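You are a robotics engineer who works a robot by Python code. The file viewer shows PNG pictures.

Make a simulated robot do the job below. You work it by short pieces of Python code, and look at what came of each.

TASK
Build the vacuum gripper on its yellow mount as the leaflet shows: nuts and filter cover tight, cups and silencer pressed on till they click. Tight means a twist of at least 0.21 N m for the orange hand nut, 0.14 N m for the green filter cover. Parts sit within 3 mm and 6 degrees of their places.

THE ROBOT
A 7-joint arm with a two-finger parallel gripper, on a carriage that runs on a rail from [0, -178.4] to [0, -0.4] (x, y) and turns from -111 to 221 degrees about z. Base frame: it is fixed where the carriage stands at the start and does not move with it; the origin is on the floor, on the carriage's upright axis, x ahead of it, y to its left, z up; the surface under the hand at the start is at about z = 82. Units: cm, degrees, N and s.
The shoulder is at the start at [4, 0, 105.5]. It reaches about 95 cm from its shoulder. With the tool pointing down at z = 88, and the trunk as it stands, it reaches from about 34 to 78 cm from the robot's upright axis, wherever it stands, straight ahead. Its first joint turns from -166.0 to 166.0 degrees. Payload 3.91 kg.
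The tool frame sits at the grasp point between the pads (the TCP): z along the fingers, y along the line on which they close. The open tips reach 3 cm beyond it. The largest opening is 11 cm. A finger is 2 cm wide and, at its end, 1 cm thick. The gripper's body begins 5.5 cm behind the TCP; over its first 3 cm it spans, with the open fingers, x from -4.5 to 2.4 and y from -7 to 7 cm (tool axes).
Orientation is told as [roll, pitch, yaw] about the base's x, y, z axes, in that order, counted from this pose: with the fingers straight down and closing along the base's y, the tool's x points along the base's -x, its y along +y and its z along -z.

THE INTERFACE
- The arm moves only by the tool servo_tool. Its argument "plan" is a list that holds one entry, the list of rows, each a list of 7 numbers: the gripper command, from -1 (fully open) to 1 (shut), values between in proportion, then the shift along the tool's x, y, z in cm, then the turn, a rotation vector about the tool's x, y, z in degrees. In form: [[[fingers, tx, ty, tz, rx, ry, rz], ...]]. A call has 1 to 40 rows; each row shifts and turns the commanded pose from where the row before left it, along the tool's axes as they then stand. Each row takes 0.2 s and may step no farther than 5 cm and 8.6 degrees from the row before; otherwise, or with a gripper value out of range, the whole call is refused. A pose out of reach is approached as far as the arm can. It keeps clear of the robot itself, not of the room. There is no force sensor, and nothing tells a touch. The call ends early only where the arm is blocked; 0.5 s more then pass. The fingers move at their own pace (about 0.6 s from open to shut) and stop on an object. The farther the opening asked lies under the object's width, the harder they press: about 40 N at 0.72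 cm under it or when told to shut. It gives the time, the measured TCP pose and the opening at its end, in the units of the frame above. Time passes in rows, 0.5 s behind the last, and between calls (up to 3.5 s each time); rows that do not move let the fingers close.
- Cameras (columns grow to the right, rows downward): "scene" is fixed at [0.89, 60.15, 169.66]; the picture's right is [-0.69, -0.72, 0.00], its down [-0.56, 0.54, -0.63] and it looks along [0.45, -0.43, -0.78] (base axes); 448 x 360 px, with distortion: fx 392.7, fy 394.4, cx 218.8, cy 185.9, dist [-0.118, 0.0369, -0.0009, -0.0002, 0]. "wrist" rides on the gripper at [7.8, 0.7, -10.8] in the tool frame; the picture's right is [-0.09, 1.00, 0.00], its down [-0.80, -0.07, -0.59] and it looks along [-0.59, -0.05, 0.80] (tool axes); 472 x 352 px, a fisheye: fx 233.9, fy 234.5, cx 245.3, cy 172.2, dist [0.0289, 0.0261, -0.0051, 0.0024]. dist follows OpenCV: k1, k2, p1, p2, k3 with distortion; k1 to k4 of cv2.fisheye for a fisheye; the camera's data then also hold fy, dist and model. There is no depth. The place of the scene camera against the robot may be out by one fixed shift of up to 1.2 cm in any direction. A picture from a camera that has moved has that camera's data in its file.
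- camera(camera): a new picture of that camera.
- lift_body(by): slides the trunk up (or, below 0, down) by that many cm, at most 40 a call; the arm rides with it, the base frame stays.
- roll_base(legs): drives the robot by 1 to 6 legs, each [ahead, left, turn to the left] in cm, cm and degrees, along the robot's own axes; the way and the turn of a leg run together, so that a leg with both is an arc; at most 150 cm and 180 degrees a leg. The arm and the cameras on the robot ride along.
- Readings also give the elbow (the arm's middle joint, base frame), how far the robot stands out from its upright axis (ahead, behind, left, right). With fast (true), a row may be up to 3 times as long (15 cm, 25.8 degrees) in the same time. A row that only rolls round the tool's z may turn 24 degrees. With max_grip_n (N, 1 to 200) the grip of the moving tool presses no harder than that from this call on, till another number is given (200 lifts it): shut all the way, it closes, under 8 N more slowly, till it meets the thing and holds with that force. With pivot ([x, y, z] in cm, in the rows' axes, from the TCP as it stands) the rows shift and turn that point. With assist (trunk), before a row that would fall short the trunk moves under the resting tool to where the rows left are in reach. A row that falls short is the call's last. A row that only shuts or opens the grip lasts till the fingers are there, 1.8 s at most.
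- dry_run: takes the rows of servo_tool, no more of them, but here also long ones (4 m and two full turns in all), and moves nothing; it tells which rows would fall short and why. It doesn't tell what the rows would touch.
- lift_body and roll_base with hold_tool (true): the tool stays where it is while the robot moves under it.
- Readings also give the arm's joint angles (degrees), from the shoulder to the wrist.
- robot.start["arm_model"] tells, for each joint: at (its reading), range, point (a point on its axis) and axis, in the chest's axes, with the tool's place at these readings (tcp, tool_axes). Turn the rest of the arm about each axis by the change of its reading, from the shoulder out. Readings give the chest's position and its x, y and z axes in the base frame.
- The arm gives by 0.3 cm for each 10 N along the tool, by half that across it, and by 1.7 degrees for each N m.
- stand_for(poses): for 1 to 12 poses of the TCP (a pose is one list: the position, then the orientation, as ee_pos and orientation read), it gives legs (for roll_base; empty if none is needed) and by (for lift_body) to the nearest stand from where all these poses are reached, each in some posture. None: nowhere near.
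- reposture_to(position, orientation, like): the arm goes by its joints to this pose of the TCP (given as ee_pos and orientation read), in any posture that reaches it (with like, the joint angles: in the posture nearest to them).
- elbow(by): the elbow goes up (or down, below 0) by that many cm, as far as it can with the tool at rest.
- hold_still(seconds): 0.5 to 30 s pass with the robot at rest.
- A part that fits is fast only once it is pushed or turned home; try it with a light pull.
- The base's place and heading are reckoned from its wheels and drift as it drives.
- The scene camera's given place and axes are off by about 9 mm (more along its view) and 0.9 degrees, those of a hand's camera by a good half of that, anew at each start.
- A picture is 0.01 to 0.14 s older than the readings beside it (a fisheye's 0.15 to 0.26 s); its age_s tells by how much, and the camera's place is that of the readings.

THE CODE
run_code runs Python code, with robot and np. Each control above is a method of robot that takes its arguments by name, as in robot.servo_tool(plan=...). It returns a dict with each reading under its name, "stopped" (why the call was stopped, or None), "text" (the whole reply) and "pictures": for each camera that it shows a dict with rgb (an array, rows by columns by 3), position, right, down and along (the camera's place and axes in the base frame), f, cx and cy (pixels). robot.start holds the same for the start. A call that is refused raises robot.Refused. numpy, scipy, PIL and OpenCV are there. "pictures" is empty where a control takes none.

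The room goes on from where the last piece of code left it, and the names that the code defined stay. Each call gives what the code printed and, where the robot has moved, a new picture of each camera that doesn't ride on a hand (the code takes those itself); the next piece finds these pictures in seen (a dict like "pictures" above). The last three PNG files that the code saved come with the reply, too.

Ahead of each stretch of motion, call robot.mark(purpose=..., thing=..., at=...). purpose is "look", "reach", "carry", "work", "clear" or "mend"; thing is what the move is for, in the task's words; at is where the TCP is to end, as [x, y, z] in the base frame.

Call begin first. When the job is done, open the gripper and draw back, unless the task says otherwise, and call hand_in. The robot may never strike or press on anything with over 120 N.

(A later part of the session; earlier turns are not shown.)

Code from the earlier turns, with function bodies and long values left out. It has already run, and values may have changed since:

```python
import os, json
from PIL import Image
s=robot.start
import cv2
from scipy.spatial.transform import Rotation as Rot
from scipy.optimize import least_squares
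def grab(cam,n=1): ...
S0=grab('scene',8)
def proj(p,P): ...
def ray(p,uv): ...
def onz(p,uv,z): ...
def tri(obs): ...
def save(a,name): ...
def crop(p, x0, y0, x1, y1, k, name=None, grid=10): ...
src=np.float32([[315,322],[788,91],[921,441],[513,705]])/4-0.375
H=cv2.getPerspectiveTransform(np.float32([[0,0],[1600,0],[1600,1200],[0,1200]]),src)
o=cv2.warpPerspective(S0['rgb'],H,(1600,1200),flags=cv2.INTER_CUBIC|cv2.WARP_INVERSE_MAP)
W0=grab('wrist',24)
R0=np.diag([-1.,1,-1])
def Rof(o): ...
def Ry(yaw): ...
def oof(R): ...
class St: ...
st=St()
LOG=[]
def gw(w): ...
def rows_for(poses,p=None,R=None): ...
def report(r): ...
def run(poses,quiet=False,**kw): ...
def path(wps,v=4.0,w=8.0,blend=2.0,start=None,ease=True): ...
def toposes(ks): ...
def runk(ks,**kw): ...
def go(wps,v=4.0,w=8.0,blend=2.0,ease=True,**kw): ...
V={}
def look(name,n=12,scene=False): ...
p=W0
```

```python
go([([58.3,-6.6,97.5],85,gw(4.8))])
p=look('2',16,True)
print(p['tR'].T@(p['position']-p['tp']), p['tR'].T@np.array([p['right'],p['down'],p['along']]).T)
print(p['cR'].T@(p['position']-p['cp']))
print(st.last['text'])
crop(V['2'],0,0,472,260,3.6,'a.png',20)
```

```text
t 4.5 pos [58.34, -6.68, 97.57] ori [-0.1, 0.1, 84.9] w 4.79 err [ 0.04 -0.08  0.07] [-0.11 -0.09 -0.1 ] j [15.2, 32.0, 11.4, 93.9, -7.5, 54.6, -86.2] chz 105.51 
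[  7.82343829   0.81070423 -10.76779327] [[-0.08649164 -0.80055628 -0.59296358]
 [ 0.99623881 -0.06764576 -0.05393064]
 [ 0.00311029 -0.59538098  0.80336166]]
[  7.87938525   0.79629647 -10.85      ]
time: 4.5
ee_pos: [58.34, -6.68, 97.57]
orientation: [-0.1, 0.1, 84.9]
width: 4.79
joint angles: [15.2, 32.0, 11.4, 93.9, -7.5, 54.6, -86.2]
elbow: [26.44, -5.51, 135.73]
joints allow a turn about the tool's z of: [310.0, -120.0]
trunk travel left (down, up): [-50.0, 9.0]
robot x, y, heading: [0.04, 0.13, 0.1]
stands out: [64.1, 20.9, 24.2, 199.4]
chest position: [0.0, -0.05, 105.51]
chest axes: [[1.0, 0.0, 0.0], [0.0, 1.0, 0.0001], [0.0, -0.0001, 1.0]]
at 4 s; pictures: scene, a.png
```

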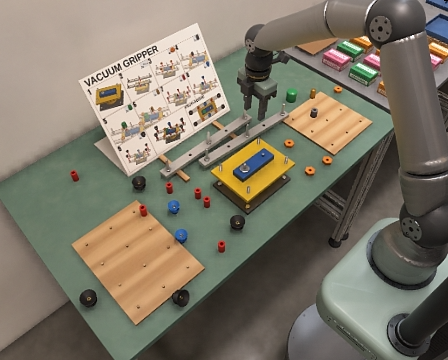

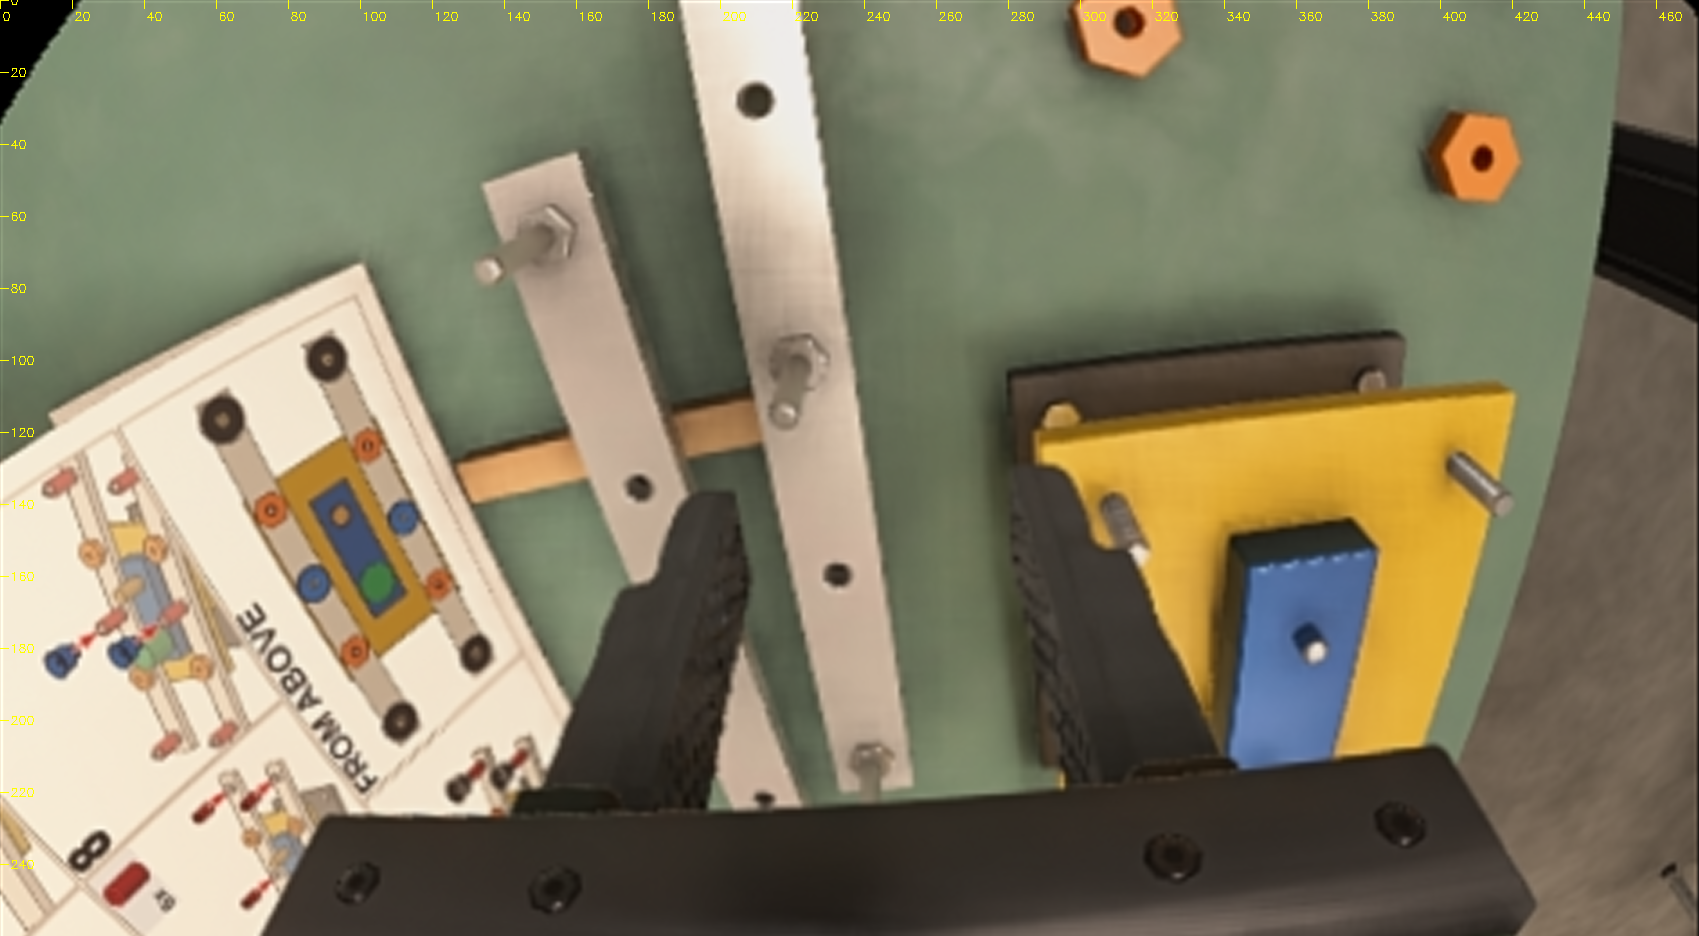

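```python
def gray(p): return p['rgb']@np.array([.3,.55,.15],np.float32)
def blob(p,uv,r=4,sign=-1,ch=None):
    g=gray(p) if ch is None else p['rgb']@np.array(ch,np.float32)
    uv=np.array(uv,float)
    for it in range(4):
        k=4; xs=np.arange(-r*k,r*k+1)/k; X,Y=np.meshgrid(xs,xs)
        o=cv2.remap(g.astype(np.float32),(X+uv[0]).astype(np.float32),(Y+uv[1]).astype(np.float32),cv2.INTER_LINEAR)*sign
        rr=np.hypot(X,Y); bg=np.median(o[(rr>r-0.8)&(rr<=r)]); pk=o[rr<r*0.6].max()
        w=np.clip((o-bg)/(pk-bg+1e-6)-0.25,0,0.4)*(rr<=r)
        uv=uv+np.array([(w*X).sum(),(w*Y).sum()])/w.sum()
    return uv
def tiles(items,name,r=10,k=12,cols=6):
    T=[]
    for lab,p,uv in items:
        uvs=np.atleast_2d(uv); c=np.round(uvs[0])
        o=crop(p,c[0]-r,c[1]-r,c[0]+r,c[1]+r,k,None,5)
        for q in uvs:
            x,y=(q-c+r)*k; cv2.drawMarker(o,(int(round(x)),int(round(y))),(0,255,255),cv2.MARKER_CROSS,9,1)
        cv2.putText(o,lab,(4,2*r*k-6),0,0.5,(255,0,255),1); T.append(o)
    while len(T)%cols: T.append(np.zeros_like(T[0]))
    save(np.vstack([np.hstack(T[i:i+cols]) for i in range(0,len(T),cols)]),name)
OB={}  # (view,feat)->uv
def addb(v,f,uv,r=4,sign=-1,ch=None): OB[(v,f)]=blob(V[v],uv,r,sign,ch)
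addb('0','A1',(207.2,166));addb('0','A2',(278.5,164.2));addb('0','B1',(259,186));addb('0','B2',(324.5,180))
addb('1','A1',(162.2,96.7),5);addb('1','A2',(236.4,149.2),5);addb('1','B1',(197.8,158.3));addb('1','B2',(263.9,195.5))
addb('2','A1',(209.8,27.8),8);addb('2','A2',(232.8,159.7),6);addb('2','B1',(177.5,135.5),6)
addb('S0','A1',(263.3,124.8),3);addb('S0','A2',(228.1,145.9),3);addb('S0','B1',(225.6,130.1),3);addb('S0','B2',(189.8,154.5),3)
addb('0','n1',(207.7,57.7),5);addb('0','n2',(167,58.2),5);addb('0','n3',(195.5,120.3),4)
addb('1','n3',(194,37.8),5);addb('2','n3',(313.6,5.8),5.5);addb('2','n1',(411.7,43.9),6)
addb('S0','n1',(309.8,169.7),3);addb('S0','n2',(326.9,159.3),3);addb('S0','n3',(288.8,142.1),3)
# plate corners: Y1 near/-y, Y2 near/+y, Y3 far/-y, Y4 far/+y
man={('0','Y1'):(241.3,72.7),('0','Y2'):(361.3,69.2),('0','Y3'):(248.5,151.8),
('1','Y1'):(298.3,27.8),('1','Y3'):(228.9,111.1),('1','Y2'):(386.3,120.8),
('2','Y1'):(420.6,109),('2','Y3'):(287.5,122.5),
('S0','Y1'):(294.7,162.7),('S0','Y2'):(247.2,200.6),('S0','Y4'):(210.3,170.4),
('0','s1'):(256.4,87.2),('0','s2'):(354.8,84),('0','s3'):(260.2,149),('0','sil'):(284.1,118.8),('0','post'):(332,120.4),
('1','s1'):(305.8,52),('1','s2'):(379.2,127.8),('1','s3'):(249.2,117.5),('1','sil'):(300.3,105),('1','post'):(340,141.7),
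('2','s1'):(417.2,140.3),('2','sil'):(365.6,180.8),
('0','Am'):(242.2,177.9),('0','Ar'):(164,178.9),('0','Br'):(220.3,202.8),
('1','Am'):(195.3,135.8),('1','Ar'):(105.3,73.3),('1','Br'):(147.5,146.7),('1','Al'):(275,190.3),('1','Bm'):(232.2,192.8),
('2','Am'):(218.3,115),('2','Br'):(135.6,75),
('0','cup1'):(371.6,59.8),('1','cup1'):(389,120),('S0','cup1'):(237,222.2),
('0','Lc'):(222.8,207),('1','Lc'):(139.2,156.3),('2','Lc'):(100.8,72.8),('S0','Lc'):(229.8,109.8),
}
for k,v in man.items(): OB[k]=np.array(v,float)
addb('0','L1',(232.5,216),4.5);addb('0','L2',(281.6,212),4.5)
addb('2','L1',(90.8,99.7),8);addb('2','L2',(132.2,181.4),7);addb('1','L2',(197.8,200.5),5.5)
addb('S0','L1',(222.3,106.2),3.5);addb('S0','L2',(195,123.6),3.5)
it=[(f'{v}:{f}',V[v],uv) for (v,f),uv in OB.items() if (v,f) in man]
tiles(it,'a.png',r=8,k=13,cols=8)
it=[(f'{v}:{f}',V[v],uv) for (v,f),uv in OB.items() if (v,f) not in man]
tiles(it,'b.png',r=8,k=10,cols=8)
```

```text
at 4 s; pictures: a.png, b.png
```

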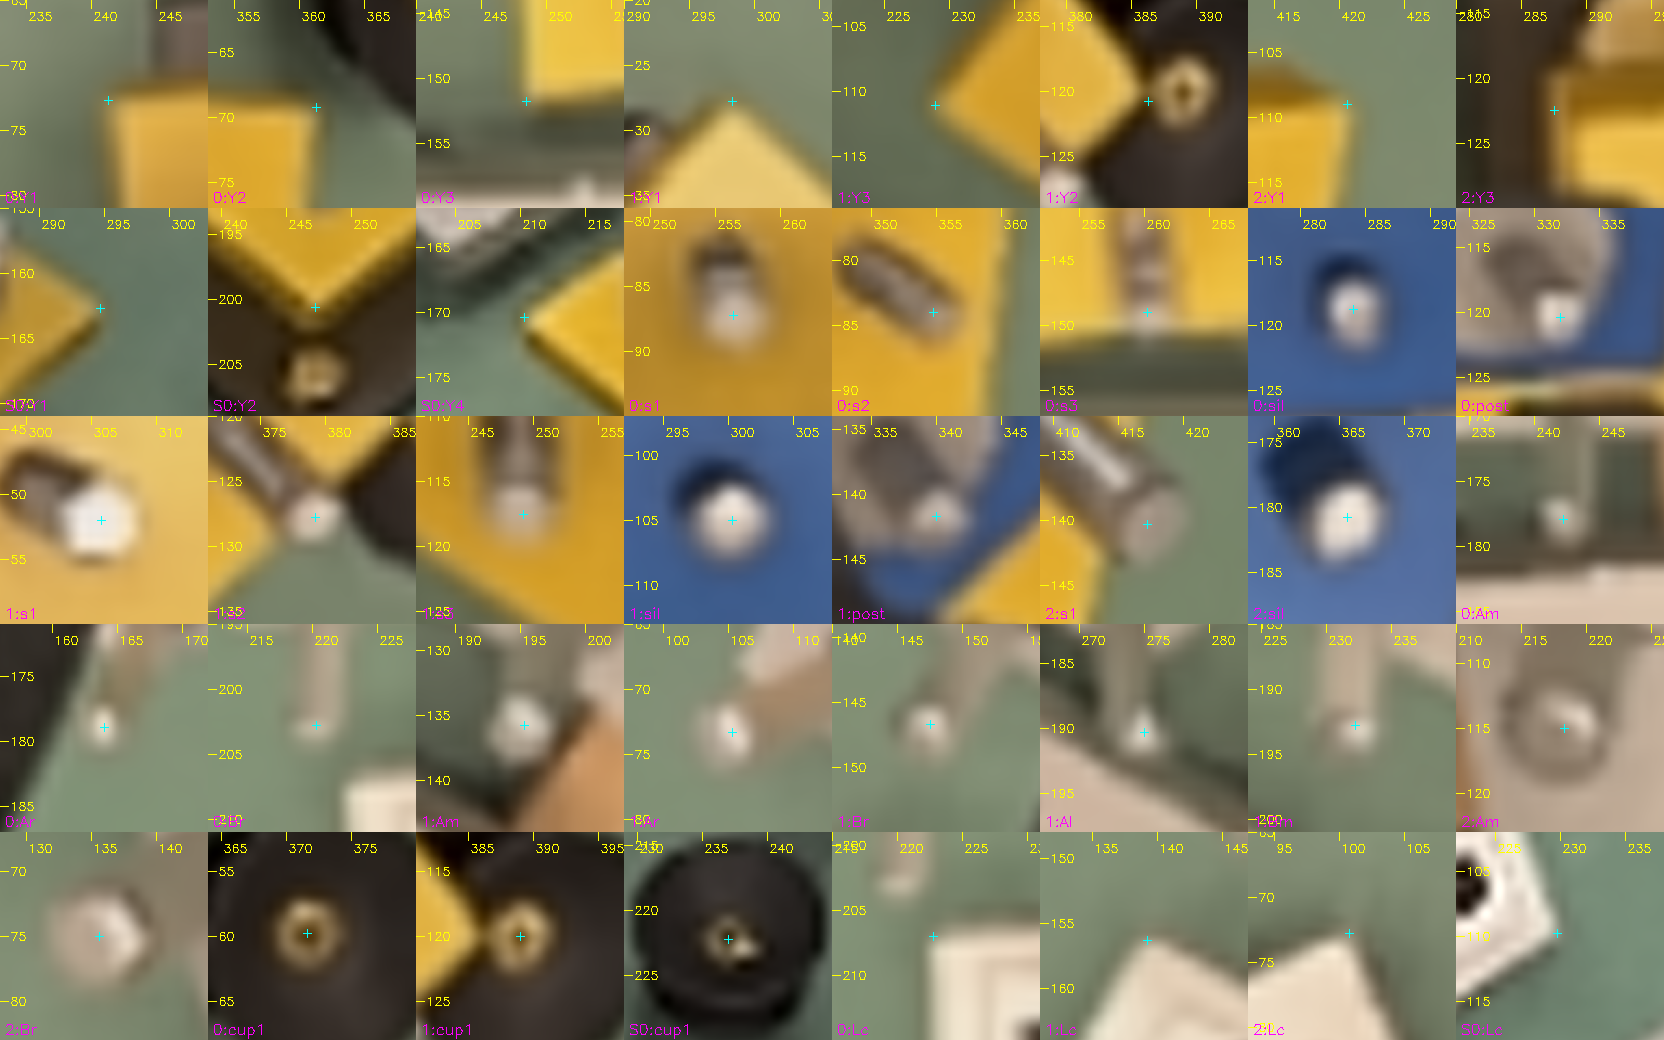

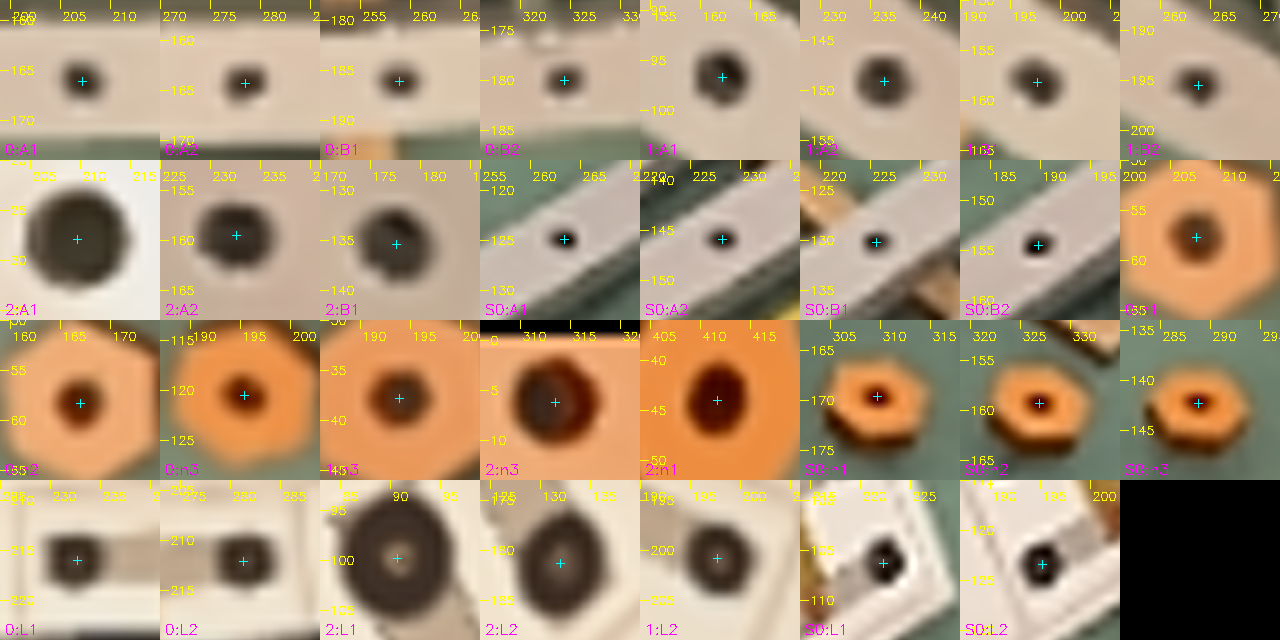

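```python
for v in '012':
    p=V[v]; print(v,np.round(p['cR'].T@(p['position']-p['cp']),3),np.round(Rot.from_matrix(p['cR'].T@np.array([p['right'],p['down'],p['along']]).T).as_rotvec(degrees=True),2),np.round(Rot.from_matrix(p['tR'].T@np.array([p['right'],p['down'],p['along']]).T).as_rotvec(degrees=True),2))
def camR(p):
    M=np.array([p['right'],p['down'],p['along']]).T; u,_,vt=np.linalg.svd(M); return u@vt
Tn=np.array([7.82,0.74,-10.83]); Rn=V['0']['tR'].T@camR(V['0'])
def rv(x): return Rot.from_rotvec(x,degrees=True).as_matrix()
def toolpose(p):   # from camera data
    R=camR(p)@Rn.T; return p['position']-R@Tn,R
def mk(p,pos,M):
    q=dict(p); q['position']=pos; q['right'],q['down'],q['along']=M.T; return q
CAL=dict(w=np.zeros(6),s=np.zeros(6),d={})
def cam(v,cal=None):
    cal=CAL if cal is None else cal; p=V[v]
    if v[0]=='S': return mk(p,p['position']+cal['s'][:3],rv(cal['s'][3:])@camR(p))
    t,R=toolpose(p); d=cal['d'].get(v)
    if d is not None: t=t+d[:3]; R=rv(d[3:])@R
    q=mk(p,t+R@(Tn+cal['w'][:3]),R@rv(cal['w'][3:])@Rn); q['T']=t;q['TR']=R; return q
PT={}
def BA(extra=None,sp=0.06,sr=0.12,verbose=True):
    from collections import Counter
    cnt=Counter(f for v,f in OB); fs=[f for f in cnt if cnt[f]>=2]
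    vs=sorted({v for v,f in OB if v[0]!='S'}); allv=sorted({v for v,f in OB})
    X0=[PT[f] if f in PT else tri([(cam(v),uv) for (v,g),uv in OB.items() if g==f])[0] for f in fs]
    x0=np.r_[CAL['w'],CAL['s'],np.concatenate([CAL['d'].get(v,np.zeros(6)) for v in vs]),np.ravel(X0)]
    idx={v:([fs.index(f) for (u,f) in OB if u==v and f in fs],np.array([uv for (u,f),uv in OB.items() if u==v and f in fs])) for v in allv}
    def un(x): return dict(w=x[:6],s=x[6:12],d={v:x[12+6*i:18+6*i] for i,v in enumerate(vs)}),x[12+6*len(vs):].reshape(-1,3)
    def res(x):
        c,X=un(x); r=[c['w'][:3]/0.35,c['w'][3:]/0.4,c['s'][:3]/1.0,c['s'][3:]/0.6]
        for v in vs: r+=[c['d'][v][:3]/sp,c['d'][v][3:]/sr]
        for v in allv:
            if len(idx[v][0]): r.append(((proj(cam(v,c),X[idx[v][0]])-idx[v][1])/0.3).ravel())
        if extra: r.append(extra(c,dict(zip(fs,X))))
        return np.concatenate(r)
    o=least_squares(res,x0,loss='soft_l1',f_scale=1.5); c,X=un(o.x); CAL.update(w=c['w'],s=c['s']); CAL['d'].update(c['d']); PT.update(zip(fs,X))
    sd=np.sqrt(np.diag(np.linalg.inv(o.jac.T@o.jac)))
    print('w',np.round(c['w'],3),'sd',np.round(sd[:6],3));print('s',np.round(c['s'],2),'sd',np.round(sd[6:12],2))
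    for v in vs: print(v,np.round(c['d'][v],2))
    if verbose:
        for f in fs: print(f,np.round(PT[f],2),{v:np.round(proj(cam(v),PT[f])[0]-uv,1).tolist() for (v,g),uv in OB.items() if g==f})
OB[('2','Am')]=np.array([217.8,115.3])
BA()
tiles([(v,V[v],uv) for v,uv in [('0',(155,143)),('1',(172,141)),('2',(200,138)),('0',(332,128)),('1',(315,129)),('2',(286,131))]],'a.png',r=22,k=12,cols=3)
```

```text
0 [  7.84   0.75 -11.09] [-27.66 -30.16  91.47] [-27.66 -30.16  91.47]
1 [  7.676   0.816 -10.93 ] [-27.48 -30.24  91.15] [-27.75 -30.14  91.43]
2 [  7.879   0.796 -10.85 ] [-27.35 -30.34  91.42] [-27.53 -30.3   91.35]
w [ 0.019 -0.092  0.047 -0.471 -0.281  0.091] sd [0.176 0.139 0.339 0.167 0.179 0.321]
s [ 0.33  1.32  0.34 -0.24 -0.32  0.56] sd [0.55 0.64 0.62 0.3  0.26 0.33]
0 [ 0.04  0.03 -0.03  0.01 -0.04  0.  ]
1 [-0.04 -0.14  0.06 -0.02  0.01 -0.01]
2 [ 0.    0.05 -0.02  0.    0.03  0.  ]
A1 [ 60.29 -14.23  84.35] {'0': [-0.0, 0.0], '1': [0.0, -0.1], '2': [-0.0, 0.0], 'S0': [0.0, -0.0]}
A2 [61.11  0.87 84.58] {'0': [-0.1, 0.0], '1': [0.0, 0.1], '2': [0.0, -0.0], 'S0': [0.0, 0.1]}
B1 [66.81 -3.55 84.44] {'0': [0.0, -0.0], '1': [-0.0, -0.0], '2': [-0.0, 0.0], 'S0': [0.0, -0.0]}
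B2 [66.64 11.64 84.37] {'0': [-0.2, -0.1], '1': [0.1, 0.2], 'S0': [0.0, 0.1]}
n1 [ 38.35 -10.58  83.52] {'0': [-0.0, -0.0], '2': [-0.0, 0.0], 'S0': [-0.0, -0.0]}
n2 [ 37.31 -17.77  83.48] {'0': [-0.0, -0.0], 'S0': [-0.0, -0.0]}
n3 [ 49.97 -14.85  83.56] {'0': [-0.1, 0.2], '1': [0.2, -0.1], '2': [-0.1, -0.0], 'S0': [-0.0, -0.1]}
Y1 [40.45 -4.93 89.09] {'0': [0.1, 0.0], '1': [-0.1, -0.0], '2': [0.0, 0.0], 'S0': [0.1, -0.0]}
Y2 [40.52 14.33 89.09] {'0': [0.1, 0.3], '1': [0.1, -0.5], 'S0': [-0.2, -0.0]}
Y3 [54.61 -5.02 89.  ] {'0': [0.0, -0.5], '1': [-0.4, 0.2], '2': [0.1, 0.1]}
s1 [42.23 -2.91 91.62] {'0': [0.0, 0.1], '1': [0.1, -0.0], '2': [0.0, -0.1]}
s2 [42.26 12.19 91.68] {'0': [0.2, 0.2], '1': [-0.0, -0.4]}
s3 [52.79 -2.95 91.59] {'0': [0.2, 0.2], '1': [-0.0, -0.2]}
sil [47.49  0.98 91.75] {'0': [-0.2, -0.1], '1': [0.0, -0.0], '2': [-0.1, 0.2]}
post [47.56  8.31 92.99] {'0': [-0.3, -0.4], '1': [0.0, 0.5]}
Am [60.7  -6.75 88.81] {'0': [0.1, 0.1], '1': [0.0, 0.0], '2': [0.0, -0.0]}
Ar [ 60.09 -23.06  87.97] {'0': [0.0, 0.0], '1': [-0.0, -0.0]}
Br [ 66.96 -12.11  88.73] {'0': [-0.0, -0.4], '1': [-0.2, 0.3], '2': [0.1, -0.0]}
cup1 [39.64 18.59 84.45] {'0': [-0.1, -0.1], '1': [-0.0, 0.3], 'S0': [0.1, 0.0]}
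Lc [ 74.48 -13.05  82.65] {'0': [0.2, 0.1], '1': [0.0, -0.6], '2': [-0.1, 0.1], 'S0': [0.1, -0.0]}
L1 [ 75.8  -10.67  84.75] {'0': [-0.0, 0.1], '2': [0.1, -0.0], 'S0': [-0.1, -0.0]}
L2 [75.62  1.6  84.79] {'0': [-0.0, 0.1], '2': [0.1, -0.1], '1': [0.0, 0.1], 'S0': [-0.1, -0.1]}
at 4 s; pictures: a.png
```

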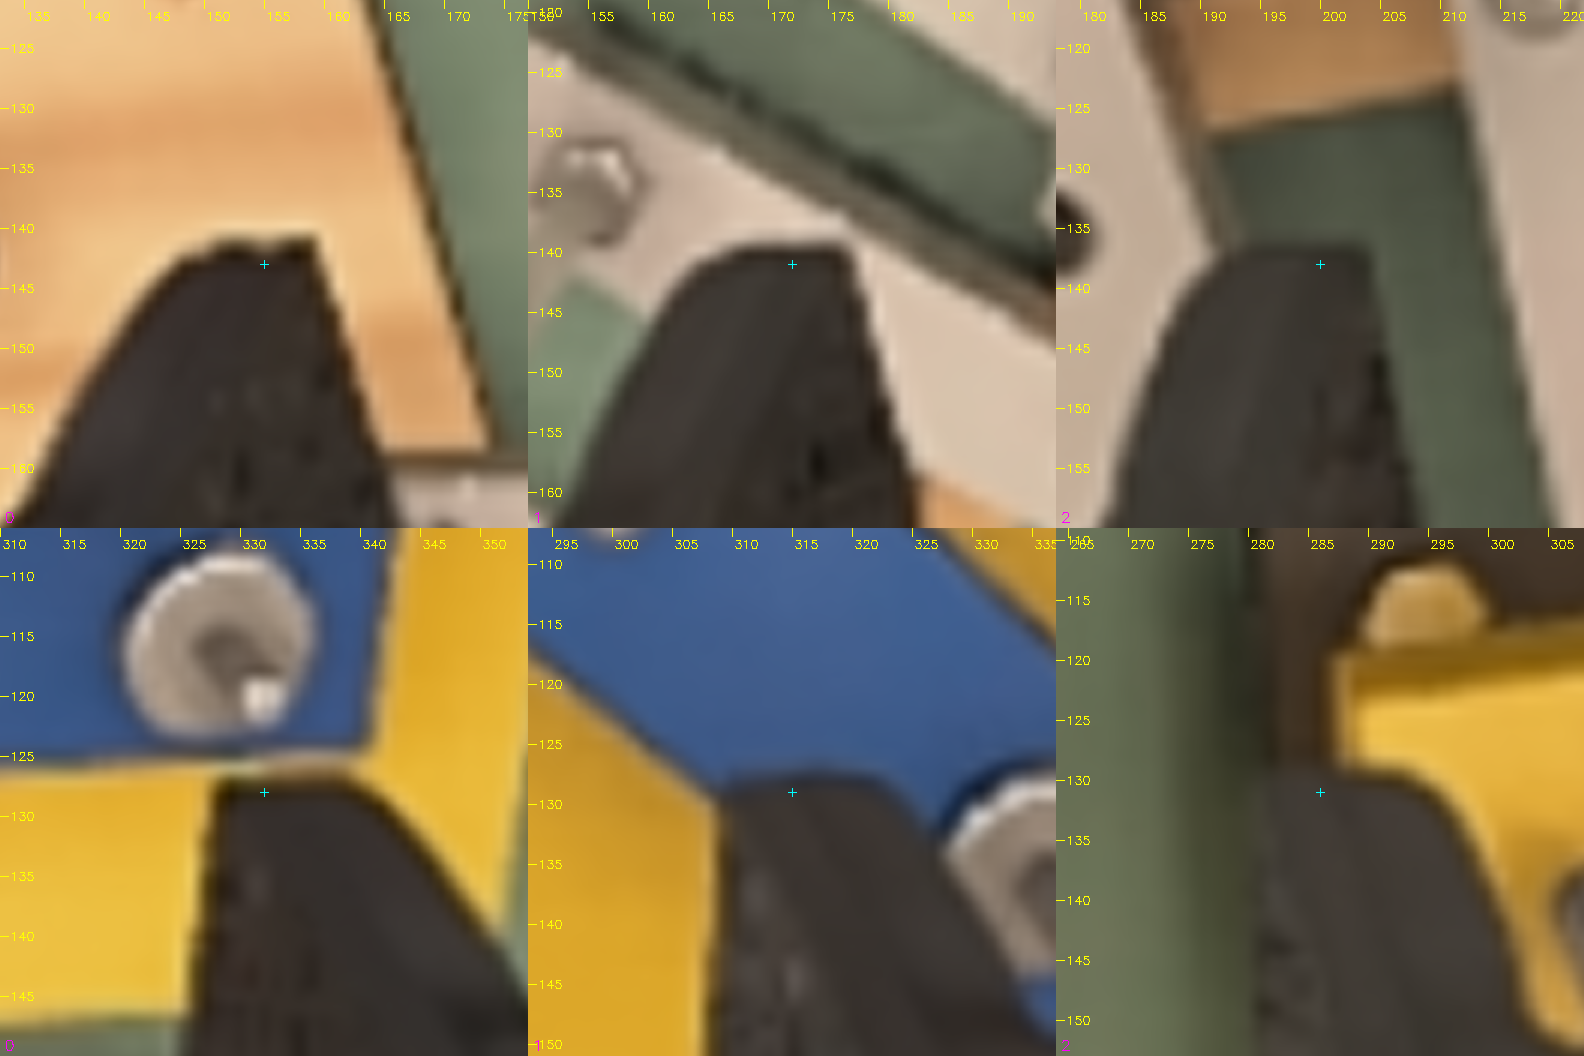

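```python
def toolcam(cal=None):
    cal=CAL if cal is None else cal
    return mk(V['0'],Tn+cal['w'][:3],rv(cal['w'][3:])@Rn)
FT=[(11.03,-1,(159.3,140.7)),(7.95,-1,(176.8,139.2)),(4.79,-1,(204,136.4)),(11.03,1,(327.9,126.8)),(7.95,1,(308.9,127.7)),(4.79,1,(281.3,129.3))]
tc=toolcam()
o=least_squares(lambda x:np.ravel([proj(tc,[x[0],x[1]+sg*(w/2+x[3]),x[2]])[0]-uv for w,sg,uv in FT]),[1,0,3,0]);print(o.x,np.round(o.fun,1))
def enh(p,gam=0.45):
    q=dict(p); q['rgb']=255*(np.clip(p['rgb'],0,255)/255)**gam*1.25-40; return q
T=[]
for v in '012':
    w=V[v]['w']
    for sg in (-1,1):
        uv=proj(tc,[[0,sg*w/2,2],[1,sg*w/2,3],[-1,sg*w/2,3],[1,sg*w/2,0],[-1,sg*w/2,0],[0,sg*w/2,0],[1,sg*w/2,-3],[-1,sg*w/2,-3]])
        T.append((v,enh(V[v]),uv))
tiles(T,'a.png',r=40,k=7,cols=3)
```

```text
[ 1.08881479 -0.0367493   2.49883255  0.16625972] [-1.3  0.5  2.6 -0.5 -1.4 -0.2  1.4 -0.1 -2.3  0.2  1.   0.1]
at 4 s; pictures: a.png
```

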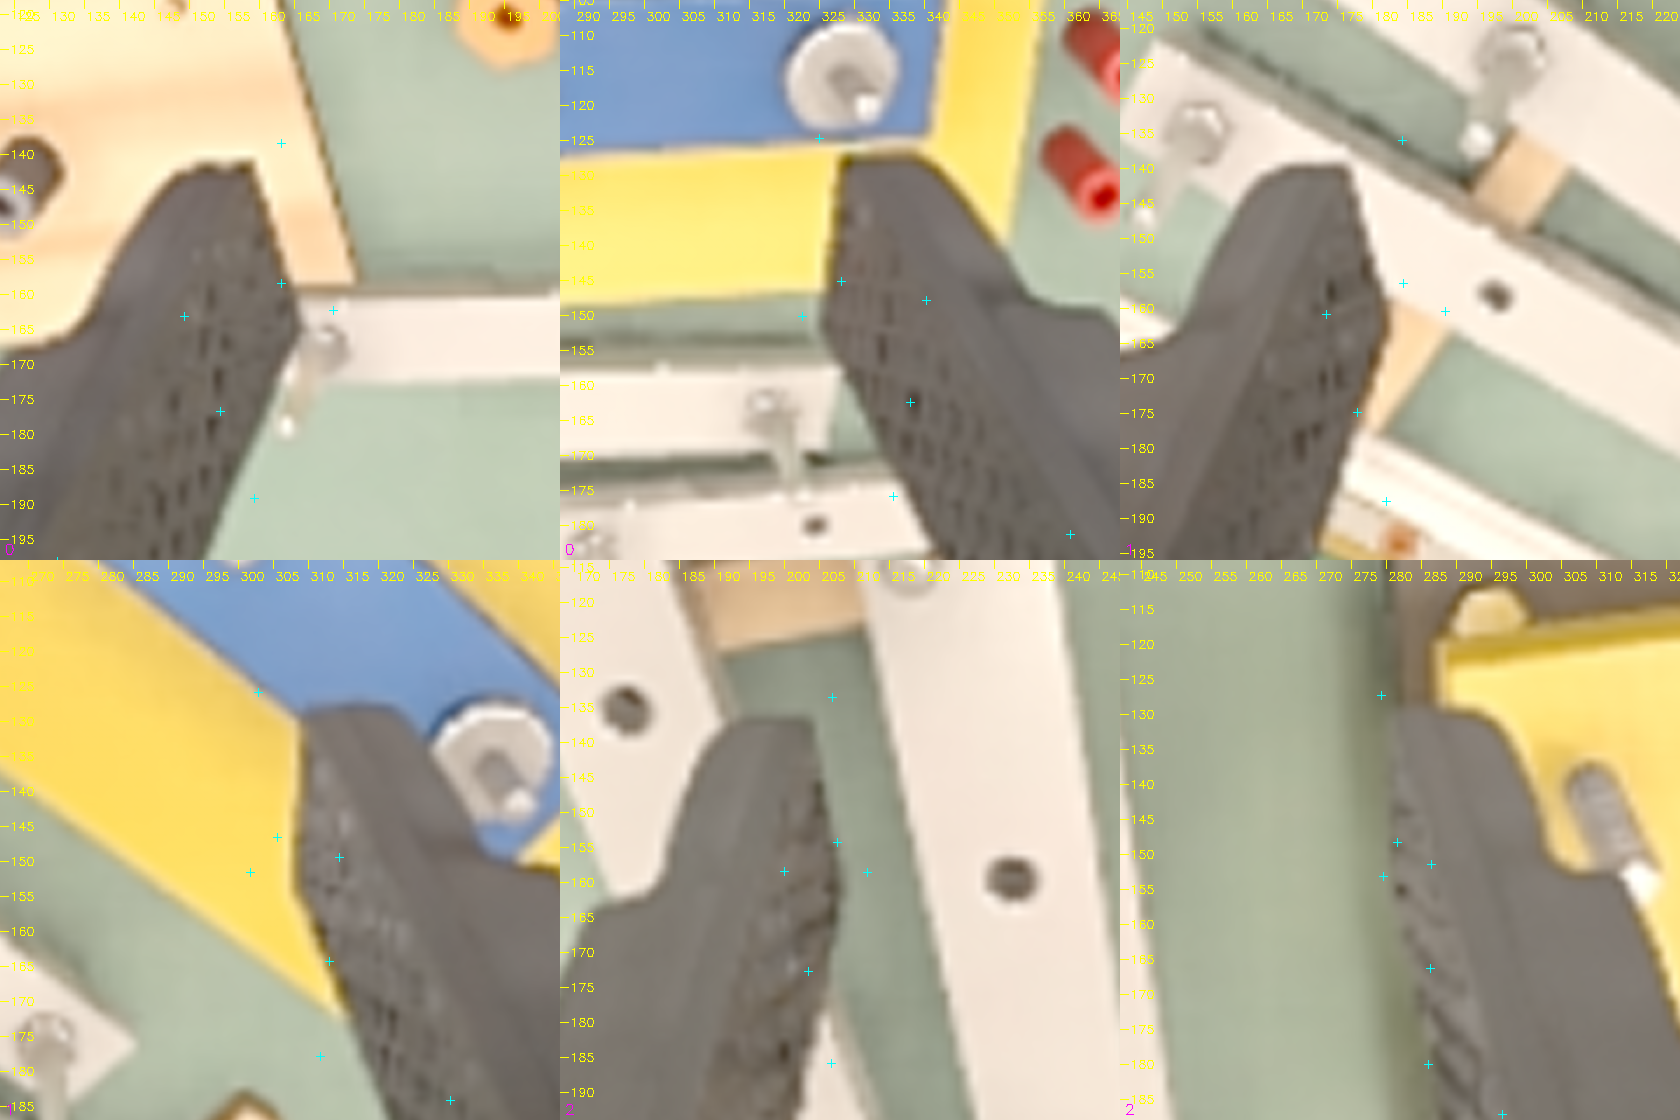

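```python
r=robot.camera(camera='wrist'); print(r['text'], r.keys(), r['pictures']['wrist']['age_s'], V['2']['age_s'], V['1']['age_s'])
q=grab('wrist',16)
print(q['position'],V['2']['position'])
for f,rr in [('A1',8),('A2',6),('B1',6),('L1',8)]:
    print(f,blob(q,OB[('2',f)],rr)-OB[('2',f)])
d=np.abs(q['rgb']-V['2']['rgb']).mean(2)
save(cv2.resize(d*8,None,fx=3,fy=3),'a.png')
print(os.listdir('pics')[:10], open('now.json').read()[:1000])
```

```text
taken dict_keys(['stopped', 'text', 'taken', 'pictures']) 0.181 0.181 0.179
[ 56.82 -14.38 108.35] [ 56.82 -14.38 108.35]
A1 [0.0031007 0.0014926]
A2 [-0.00216932  0.00464425]
B1 [-0.00851475 -0.00951581]
L1 [ 0.01031593 -0.00979749]
['024_wrist.json', '001_scene.png', '103_wrist.json', '087_wrist.png', '096_wrist.json', '076_wrist.png', '101_wrist.png', '073_wrist.json', '061_scene.json', '029_wrist.png'] {"scene": "pics/086_scene"}
at 4 s; pictures: a.png
```

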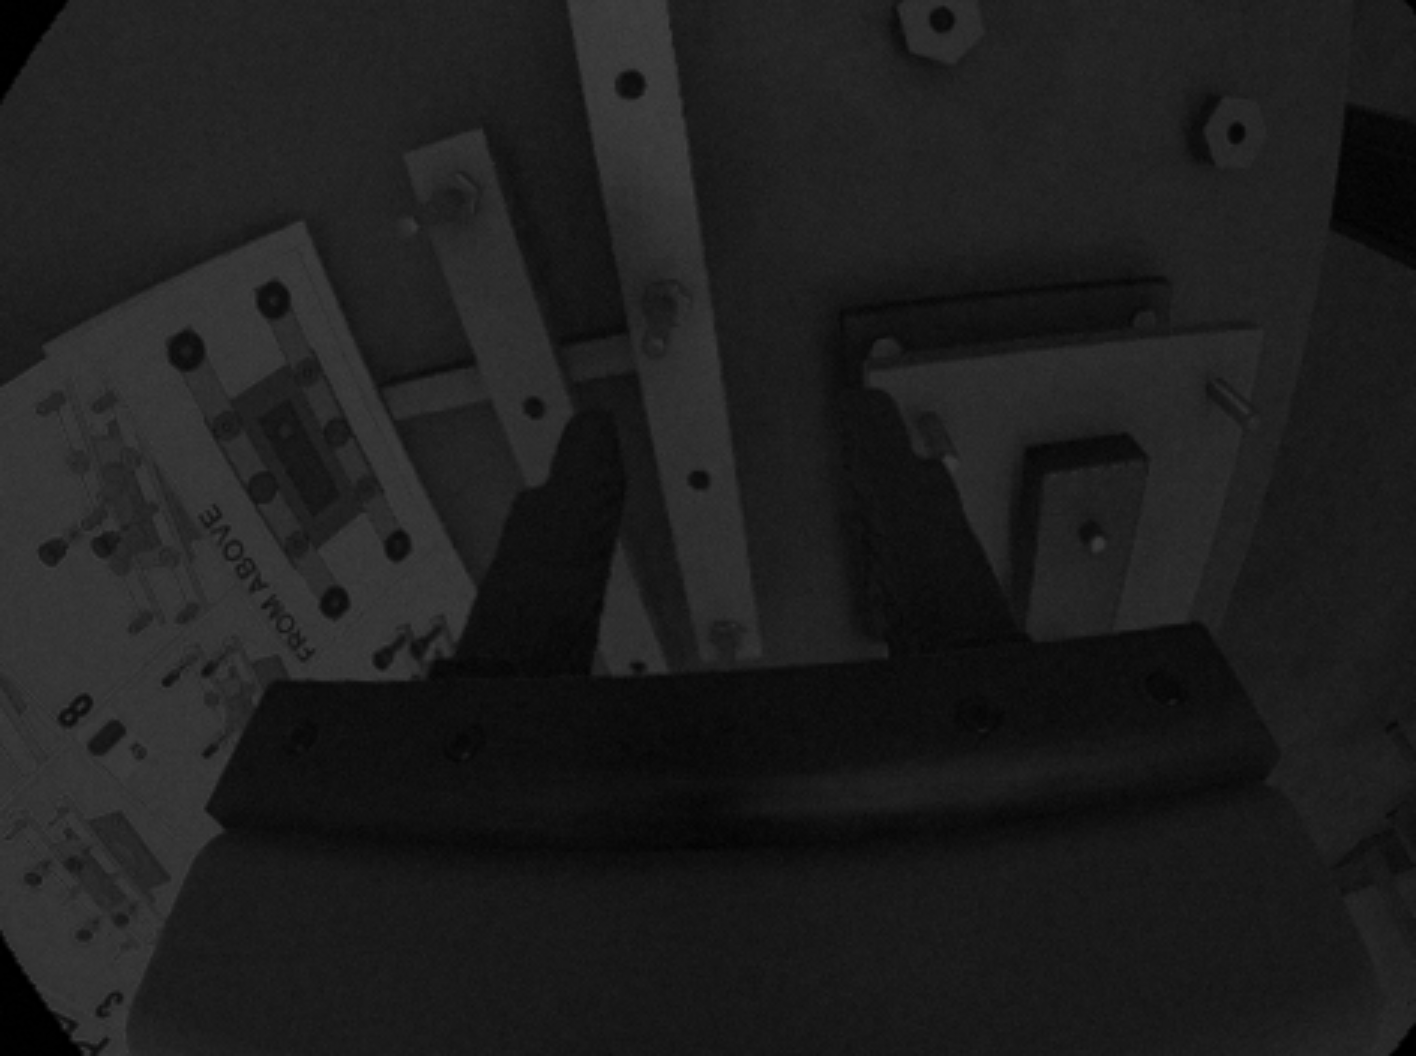

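```python
FT=[(11.03,-1,(159.3,140.7)),(4.79,-1,(204,136.4)),(11.03,1,(327.9,126.8)),(4.79,1,(281.3,129.3))]
o=least_squares(lambda x:np.ravel([proj(tc,[x[0],x[1]+sg*(w/2+x[3]),x[2]])[0]-uv for w,sg,uv in FT]),[1,0,3,0]);print(o.x,np.round(o.fun,1))
o=least_squares(lambda x:np.ravel([proj(tc,[x[0],x[1]+sg*(w/2),x[2]])[0]-uv for w,sg,uv in FT]),[1,0,3]);print(o.x,np.round(o.fun,1))
def ortho(p,c,half,z,k=40,name=None,marks=(),grid=1):
    hx,hy=(half,half) if np.isscalar(half) else half
    # picture: right = -y, up = +x (as seen from the robot)
    ys=c[1]+hy-np.arange(int(2*hy*k))/k; xs=c[0]+hx-np.arange(int(2*hx*k))/k
    Y,X=np.meshgrid(ys,xs); uv=proj(p,np.stack([X.ravel(),Y.ravel(),np.full(X.size,z)],-1)).astype(np.float32)
    o=np.clip(cv2.remap(p['rgb'].astype(np.float32),uv[:,0].reshape(X.shape),uv[:,1].reshape(X.shape),cv2.INTER_CUBIC),0,255).astype(np.uint8).copy()
    if grid:
        for y in np.arange(np.ceil((c[1]-hy)/grid)*grid,c[1]+hy,grid):
            u=int(round((c[1]+hy-y)*k)); cv2.line(o,(u,0),(u,8),(255,255,0),1); cv2.putText(o,'%g'%round(y,2),(u+2,20),0,0.35,(255,255,0),1)
        for x in np.arange(np.ceil((c[0]-hx)/grid)*grid,c[0]+hx,grid):
            u=int(round((c[0]+hx-x)*k)); cv2.line(o,(0,u),(8,u),(255,255,0),1); cv2.putText(o,'%g'%round(x,2),(10,u+4),0,0.35,(255,255,0),1)
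    for m in marks:
        u=(int(round((c[1]+hy-m[1])*k*16)),int(round((c[0]+hx-m[0])*k*16)))
        if len(m)>2: cv2.circle(o,u,int(m[2]*k*16),(0,255,255),1,cv2.LINE_AA,4)
        cv2.drawMarker(o,(u[0]//16,u[1]//16),(0,255,255),cv2.MARKER_CROSS,7,1)
    if name: save(o,name)
    return o
ortho(cam('1'),(62,-4),(8,22),84.45,38,'a.png')
ortho(cam('2'),(62,-4),(8,22),84.45,38,'b.png')
ortho(cam('S2'),(62,-4),(8,22),84.45,38,'c.png')
for uv in [(159.7,175),(165.2,176.8),(165.2,179.5),(186,181.7),(189.3,177.5)]: print(onz(cam('S0'),uv,84.4),onz(cam('S0'),uv,82.2))
```

```text
[ 1.05078652 -0.03370212  2.57891408  0.10368565] [ 0.1  0.3 -0.1 -0.4  0.1 -0.1 -0.1  0.1]
[ 1.20555655 -0.01808363  2.27422789] [-0.2  0.3  0.6 -0.5  0.4 -0.1 -0.8  0.2]
[[66.47967079 23.22686291 84.4       ]] [[68.15701597 22.24380895 82.2       ]]
[[64.84894089 22.49622277 84.4       ]] [[66.48437282 21.4943898  82.2       ]]
[[64.05700361 23.12624122 84.4       ]] [[65.67208106 22.14060108 82.2       ]]
[[59.34137558 19.33890408 84.4       ]] [[60.83525128 18.25592126 82.2       ]]
[[59.87655809 17.64225454 84.4       ]] [[61.38418913 16.51566418 82.2       ]]
at 4 s; pictures: a.png, b.png, c.png
```

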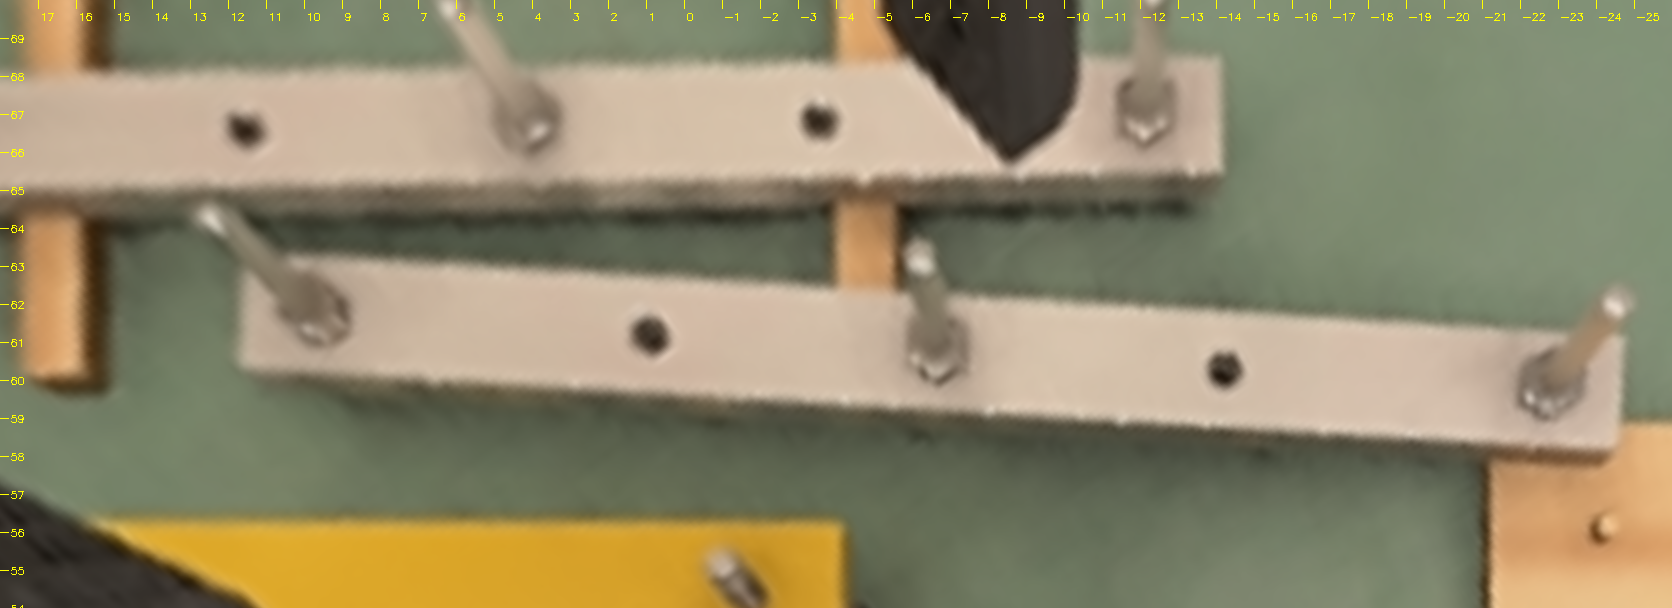

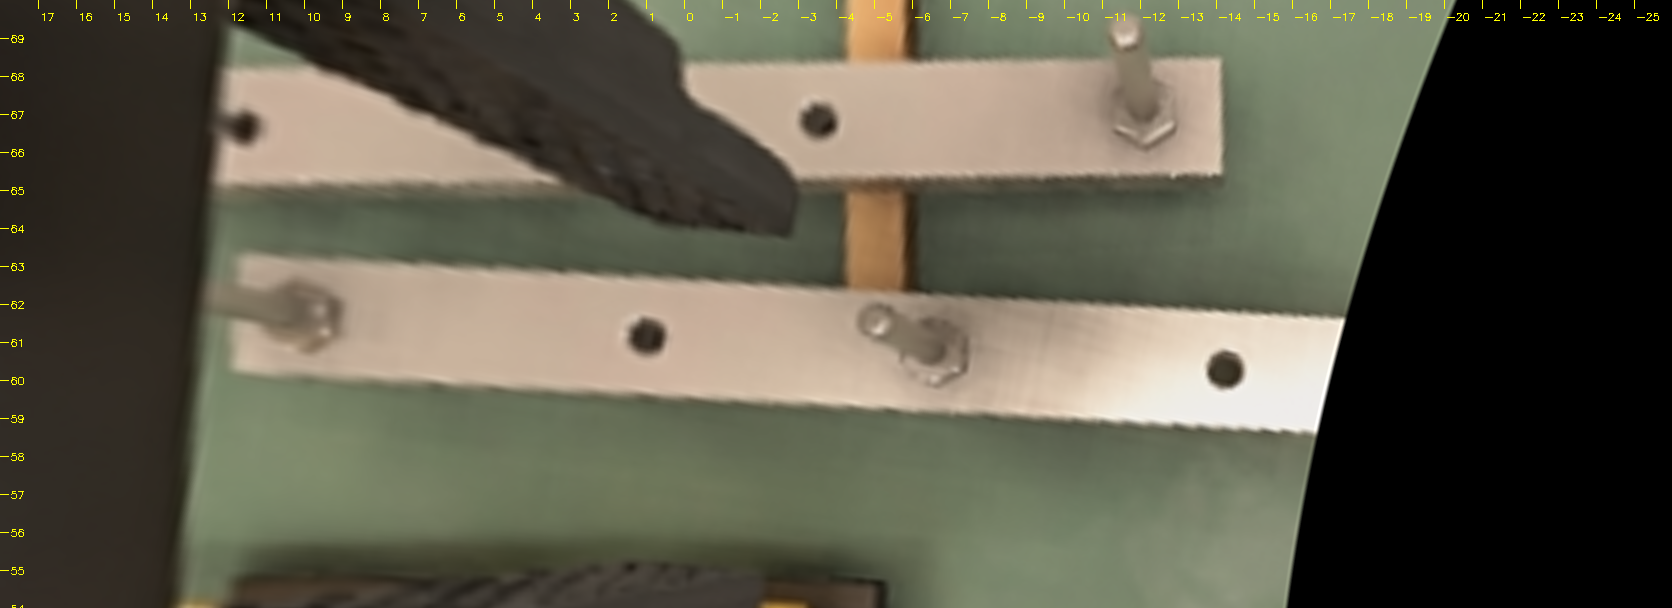

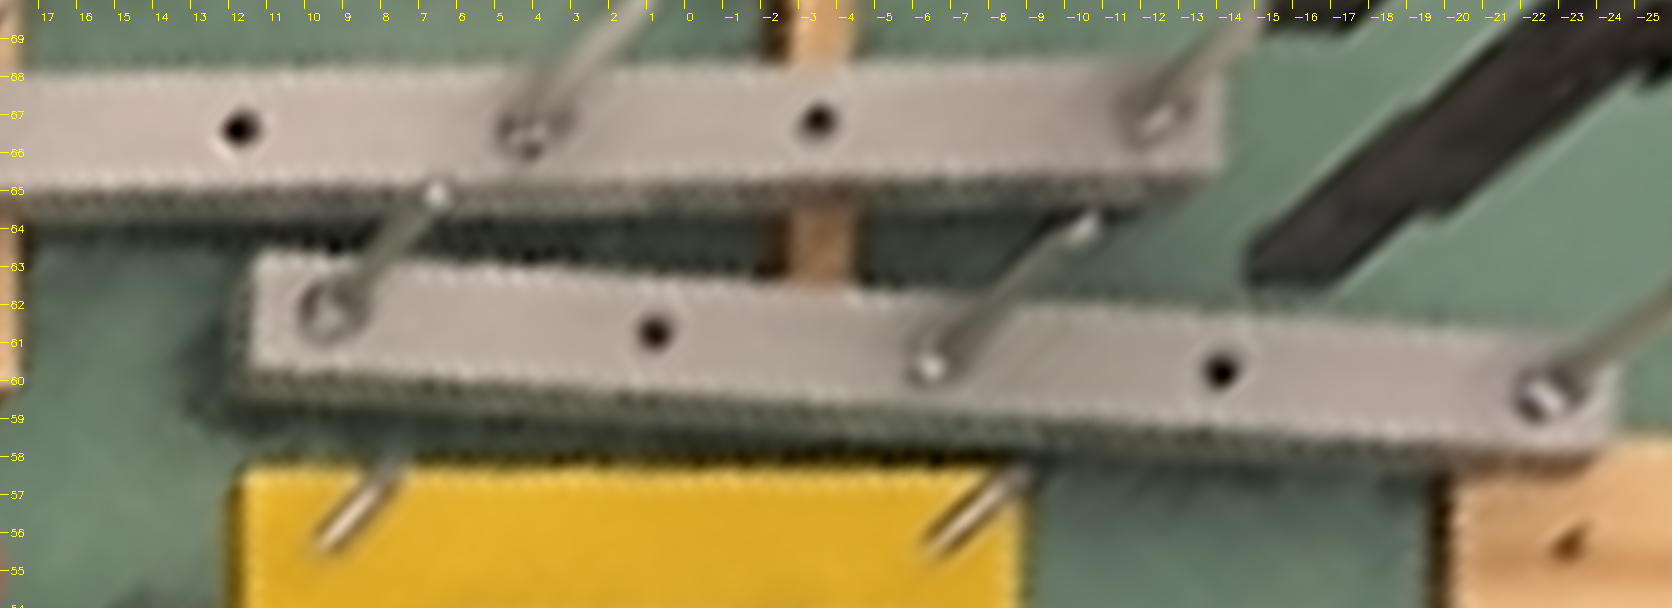

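```python
def fing(c,X=None):
    tc=toolcam(c); r=[]
    (a,b,cc,d)=[ray(tc,uv)[0] for w,sg,uv in FT]
    pts=[tc['position']+dd*(2.6-tc['position'][2])/dd[2] for dd in (a,b,cc,d)]
    return np.array([(pts[0][1]+pts[2][1])/2/0.05,(pts[1][1]+pts[3][1])/2/0.05,(pts[0][0]-pts[2][0])/0.06,c['w'][2]/0.02])
BA(fing,verbose=False)
cA=(PT['A1']+PT['A2'])/2; dA=PT['A2']-PT['A1']; yawA=np.degrees(np.arctan2(dA[1],dA[0])); print(cA,yawA,np.linalg.norm(dA))
def grip(g=1.0,n=1,**kw):
    return run([(st.p.copy(),st.R.copy(),g)]*n,**kw)
robot.mark(purpose='reach',thing='near bar',at=[float(cA[0]),float(cA[1]),86.25])
ks=path([([cA[0],cA[1],92],yawA,gw(4.6)),([cA[0],cA[1],86.25],None,None)],v=3)
ks.append(np.r_[ks[-1][:4],1.0])
runk(ks)
p=look('3',12,True)
crop(V['3'],0,0,472,260,3.6,'a.png',20)
```

```text
w [-0.011 -0.06   0.    -0.455 -0.258  0.055] sd [0.167 0.065 0.02  0.163 0.171 0.214]
s [ 0.35  1.28  0.3  -0.26 -0.31  0.59] sd [0.47 0.63 0.55 0.29 0.25 0.25]
0 [ 0.03  0.02 -0.03  0.   -0.04 -0.  ]
1 [-0.04 -0.14  0.05 -0.02  0.01 -0.01]
2 [ 0.01  0.06 -0.02  0.01  0.04 -0.  ]
[60.67328181 -6.65171617 84.54612517] 86.92734053140961 15.114949784816066
t 6.7 pos [60.7, -6.64, 86.43] ori [-0.1, 0.2, 86.7] w 2.97 err [0.03 0.01 0.18] [-0.21 -0.09 -0.23] j [13.8, 44.7, 10.2, 91.7, -10.4, 44.5, -85.8] chz 105.51
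at 7 s; pictures: scene, a.png
```

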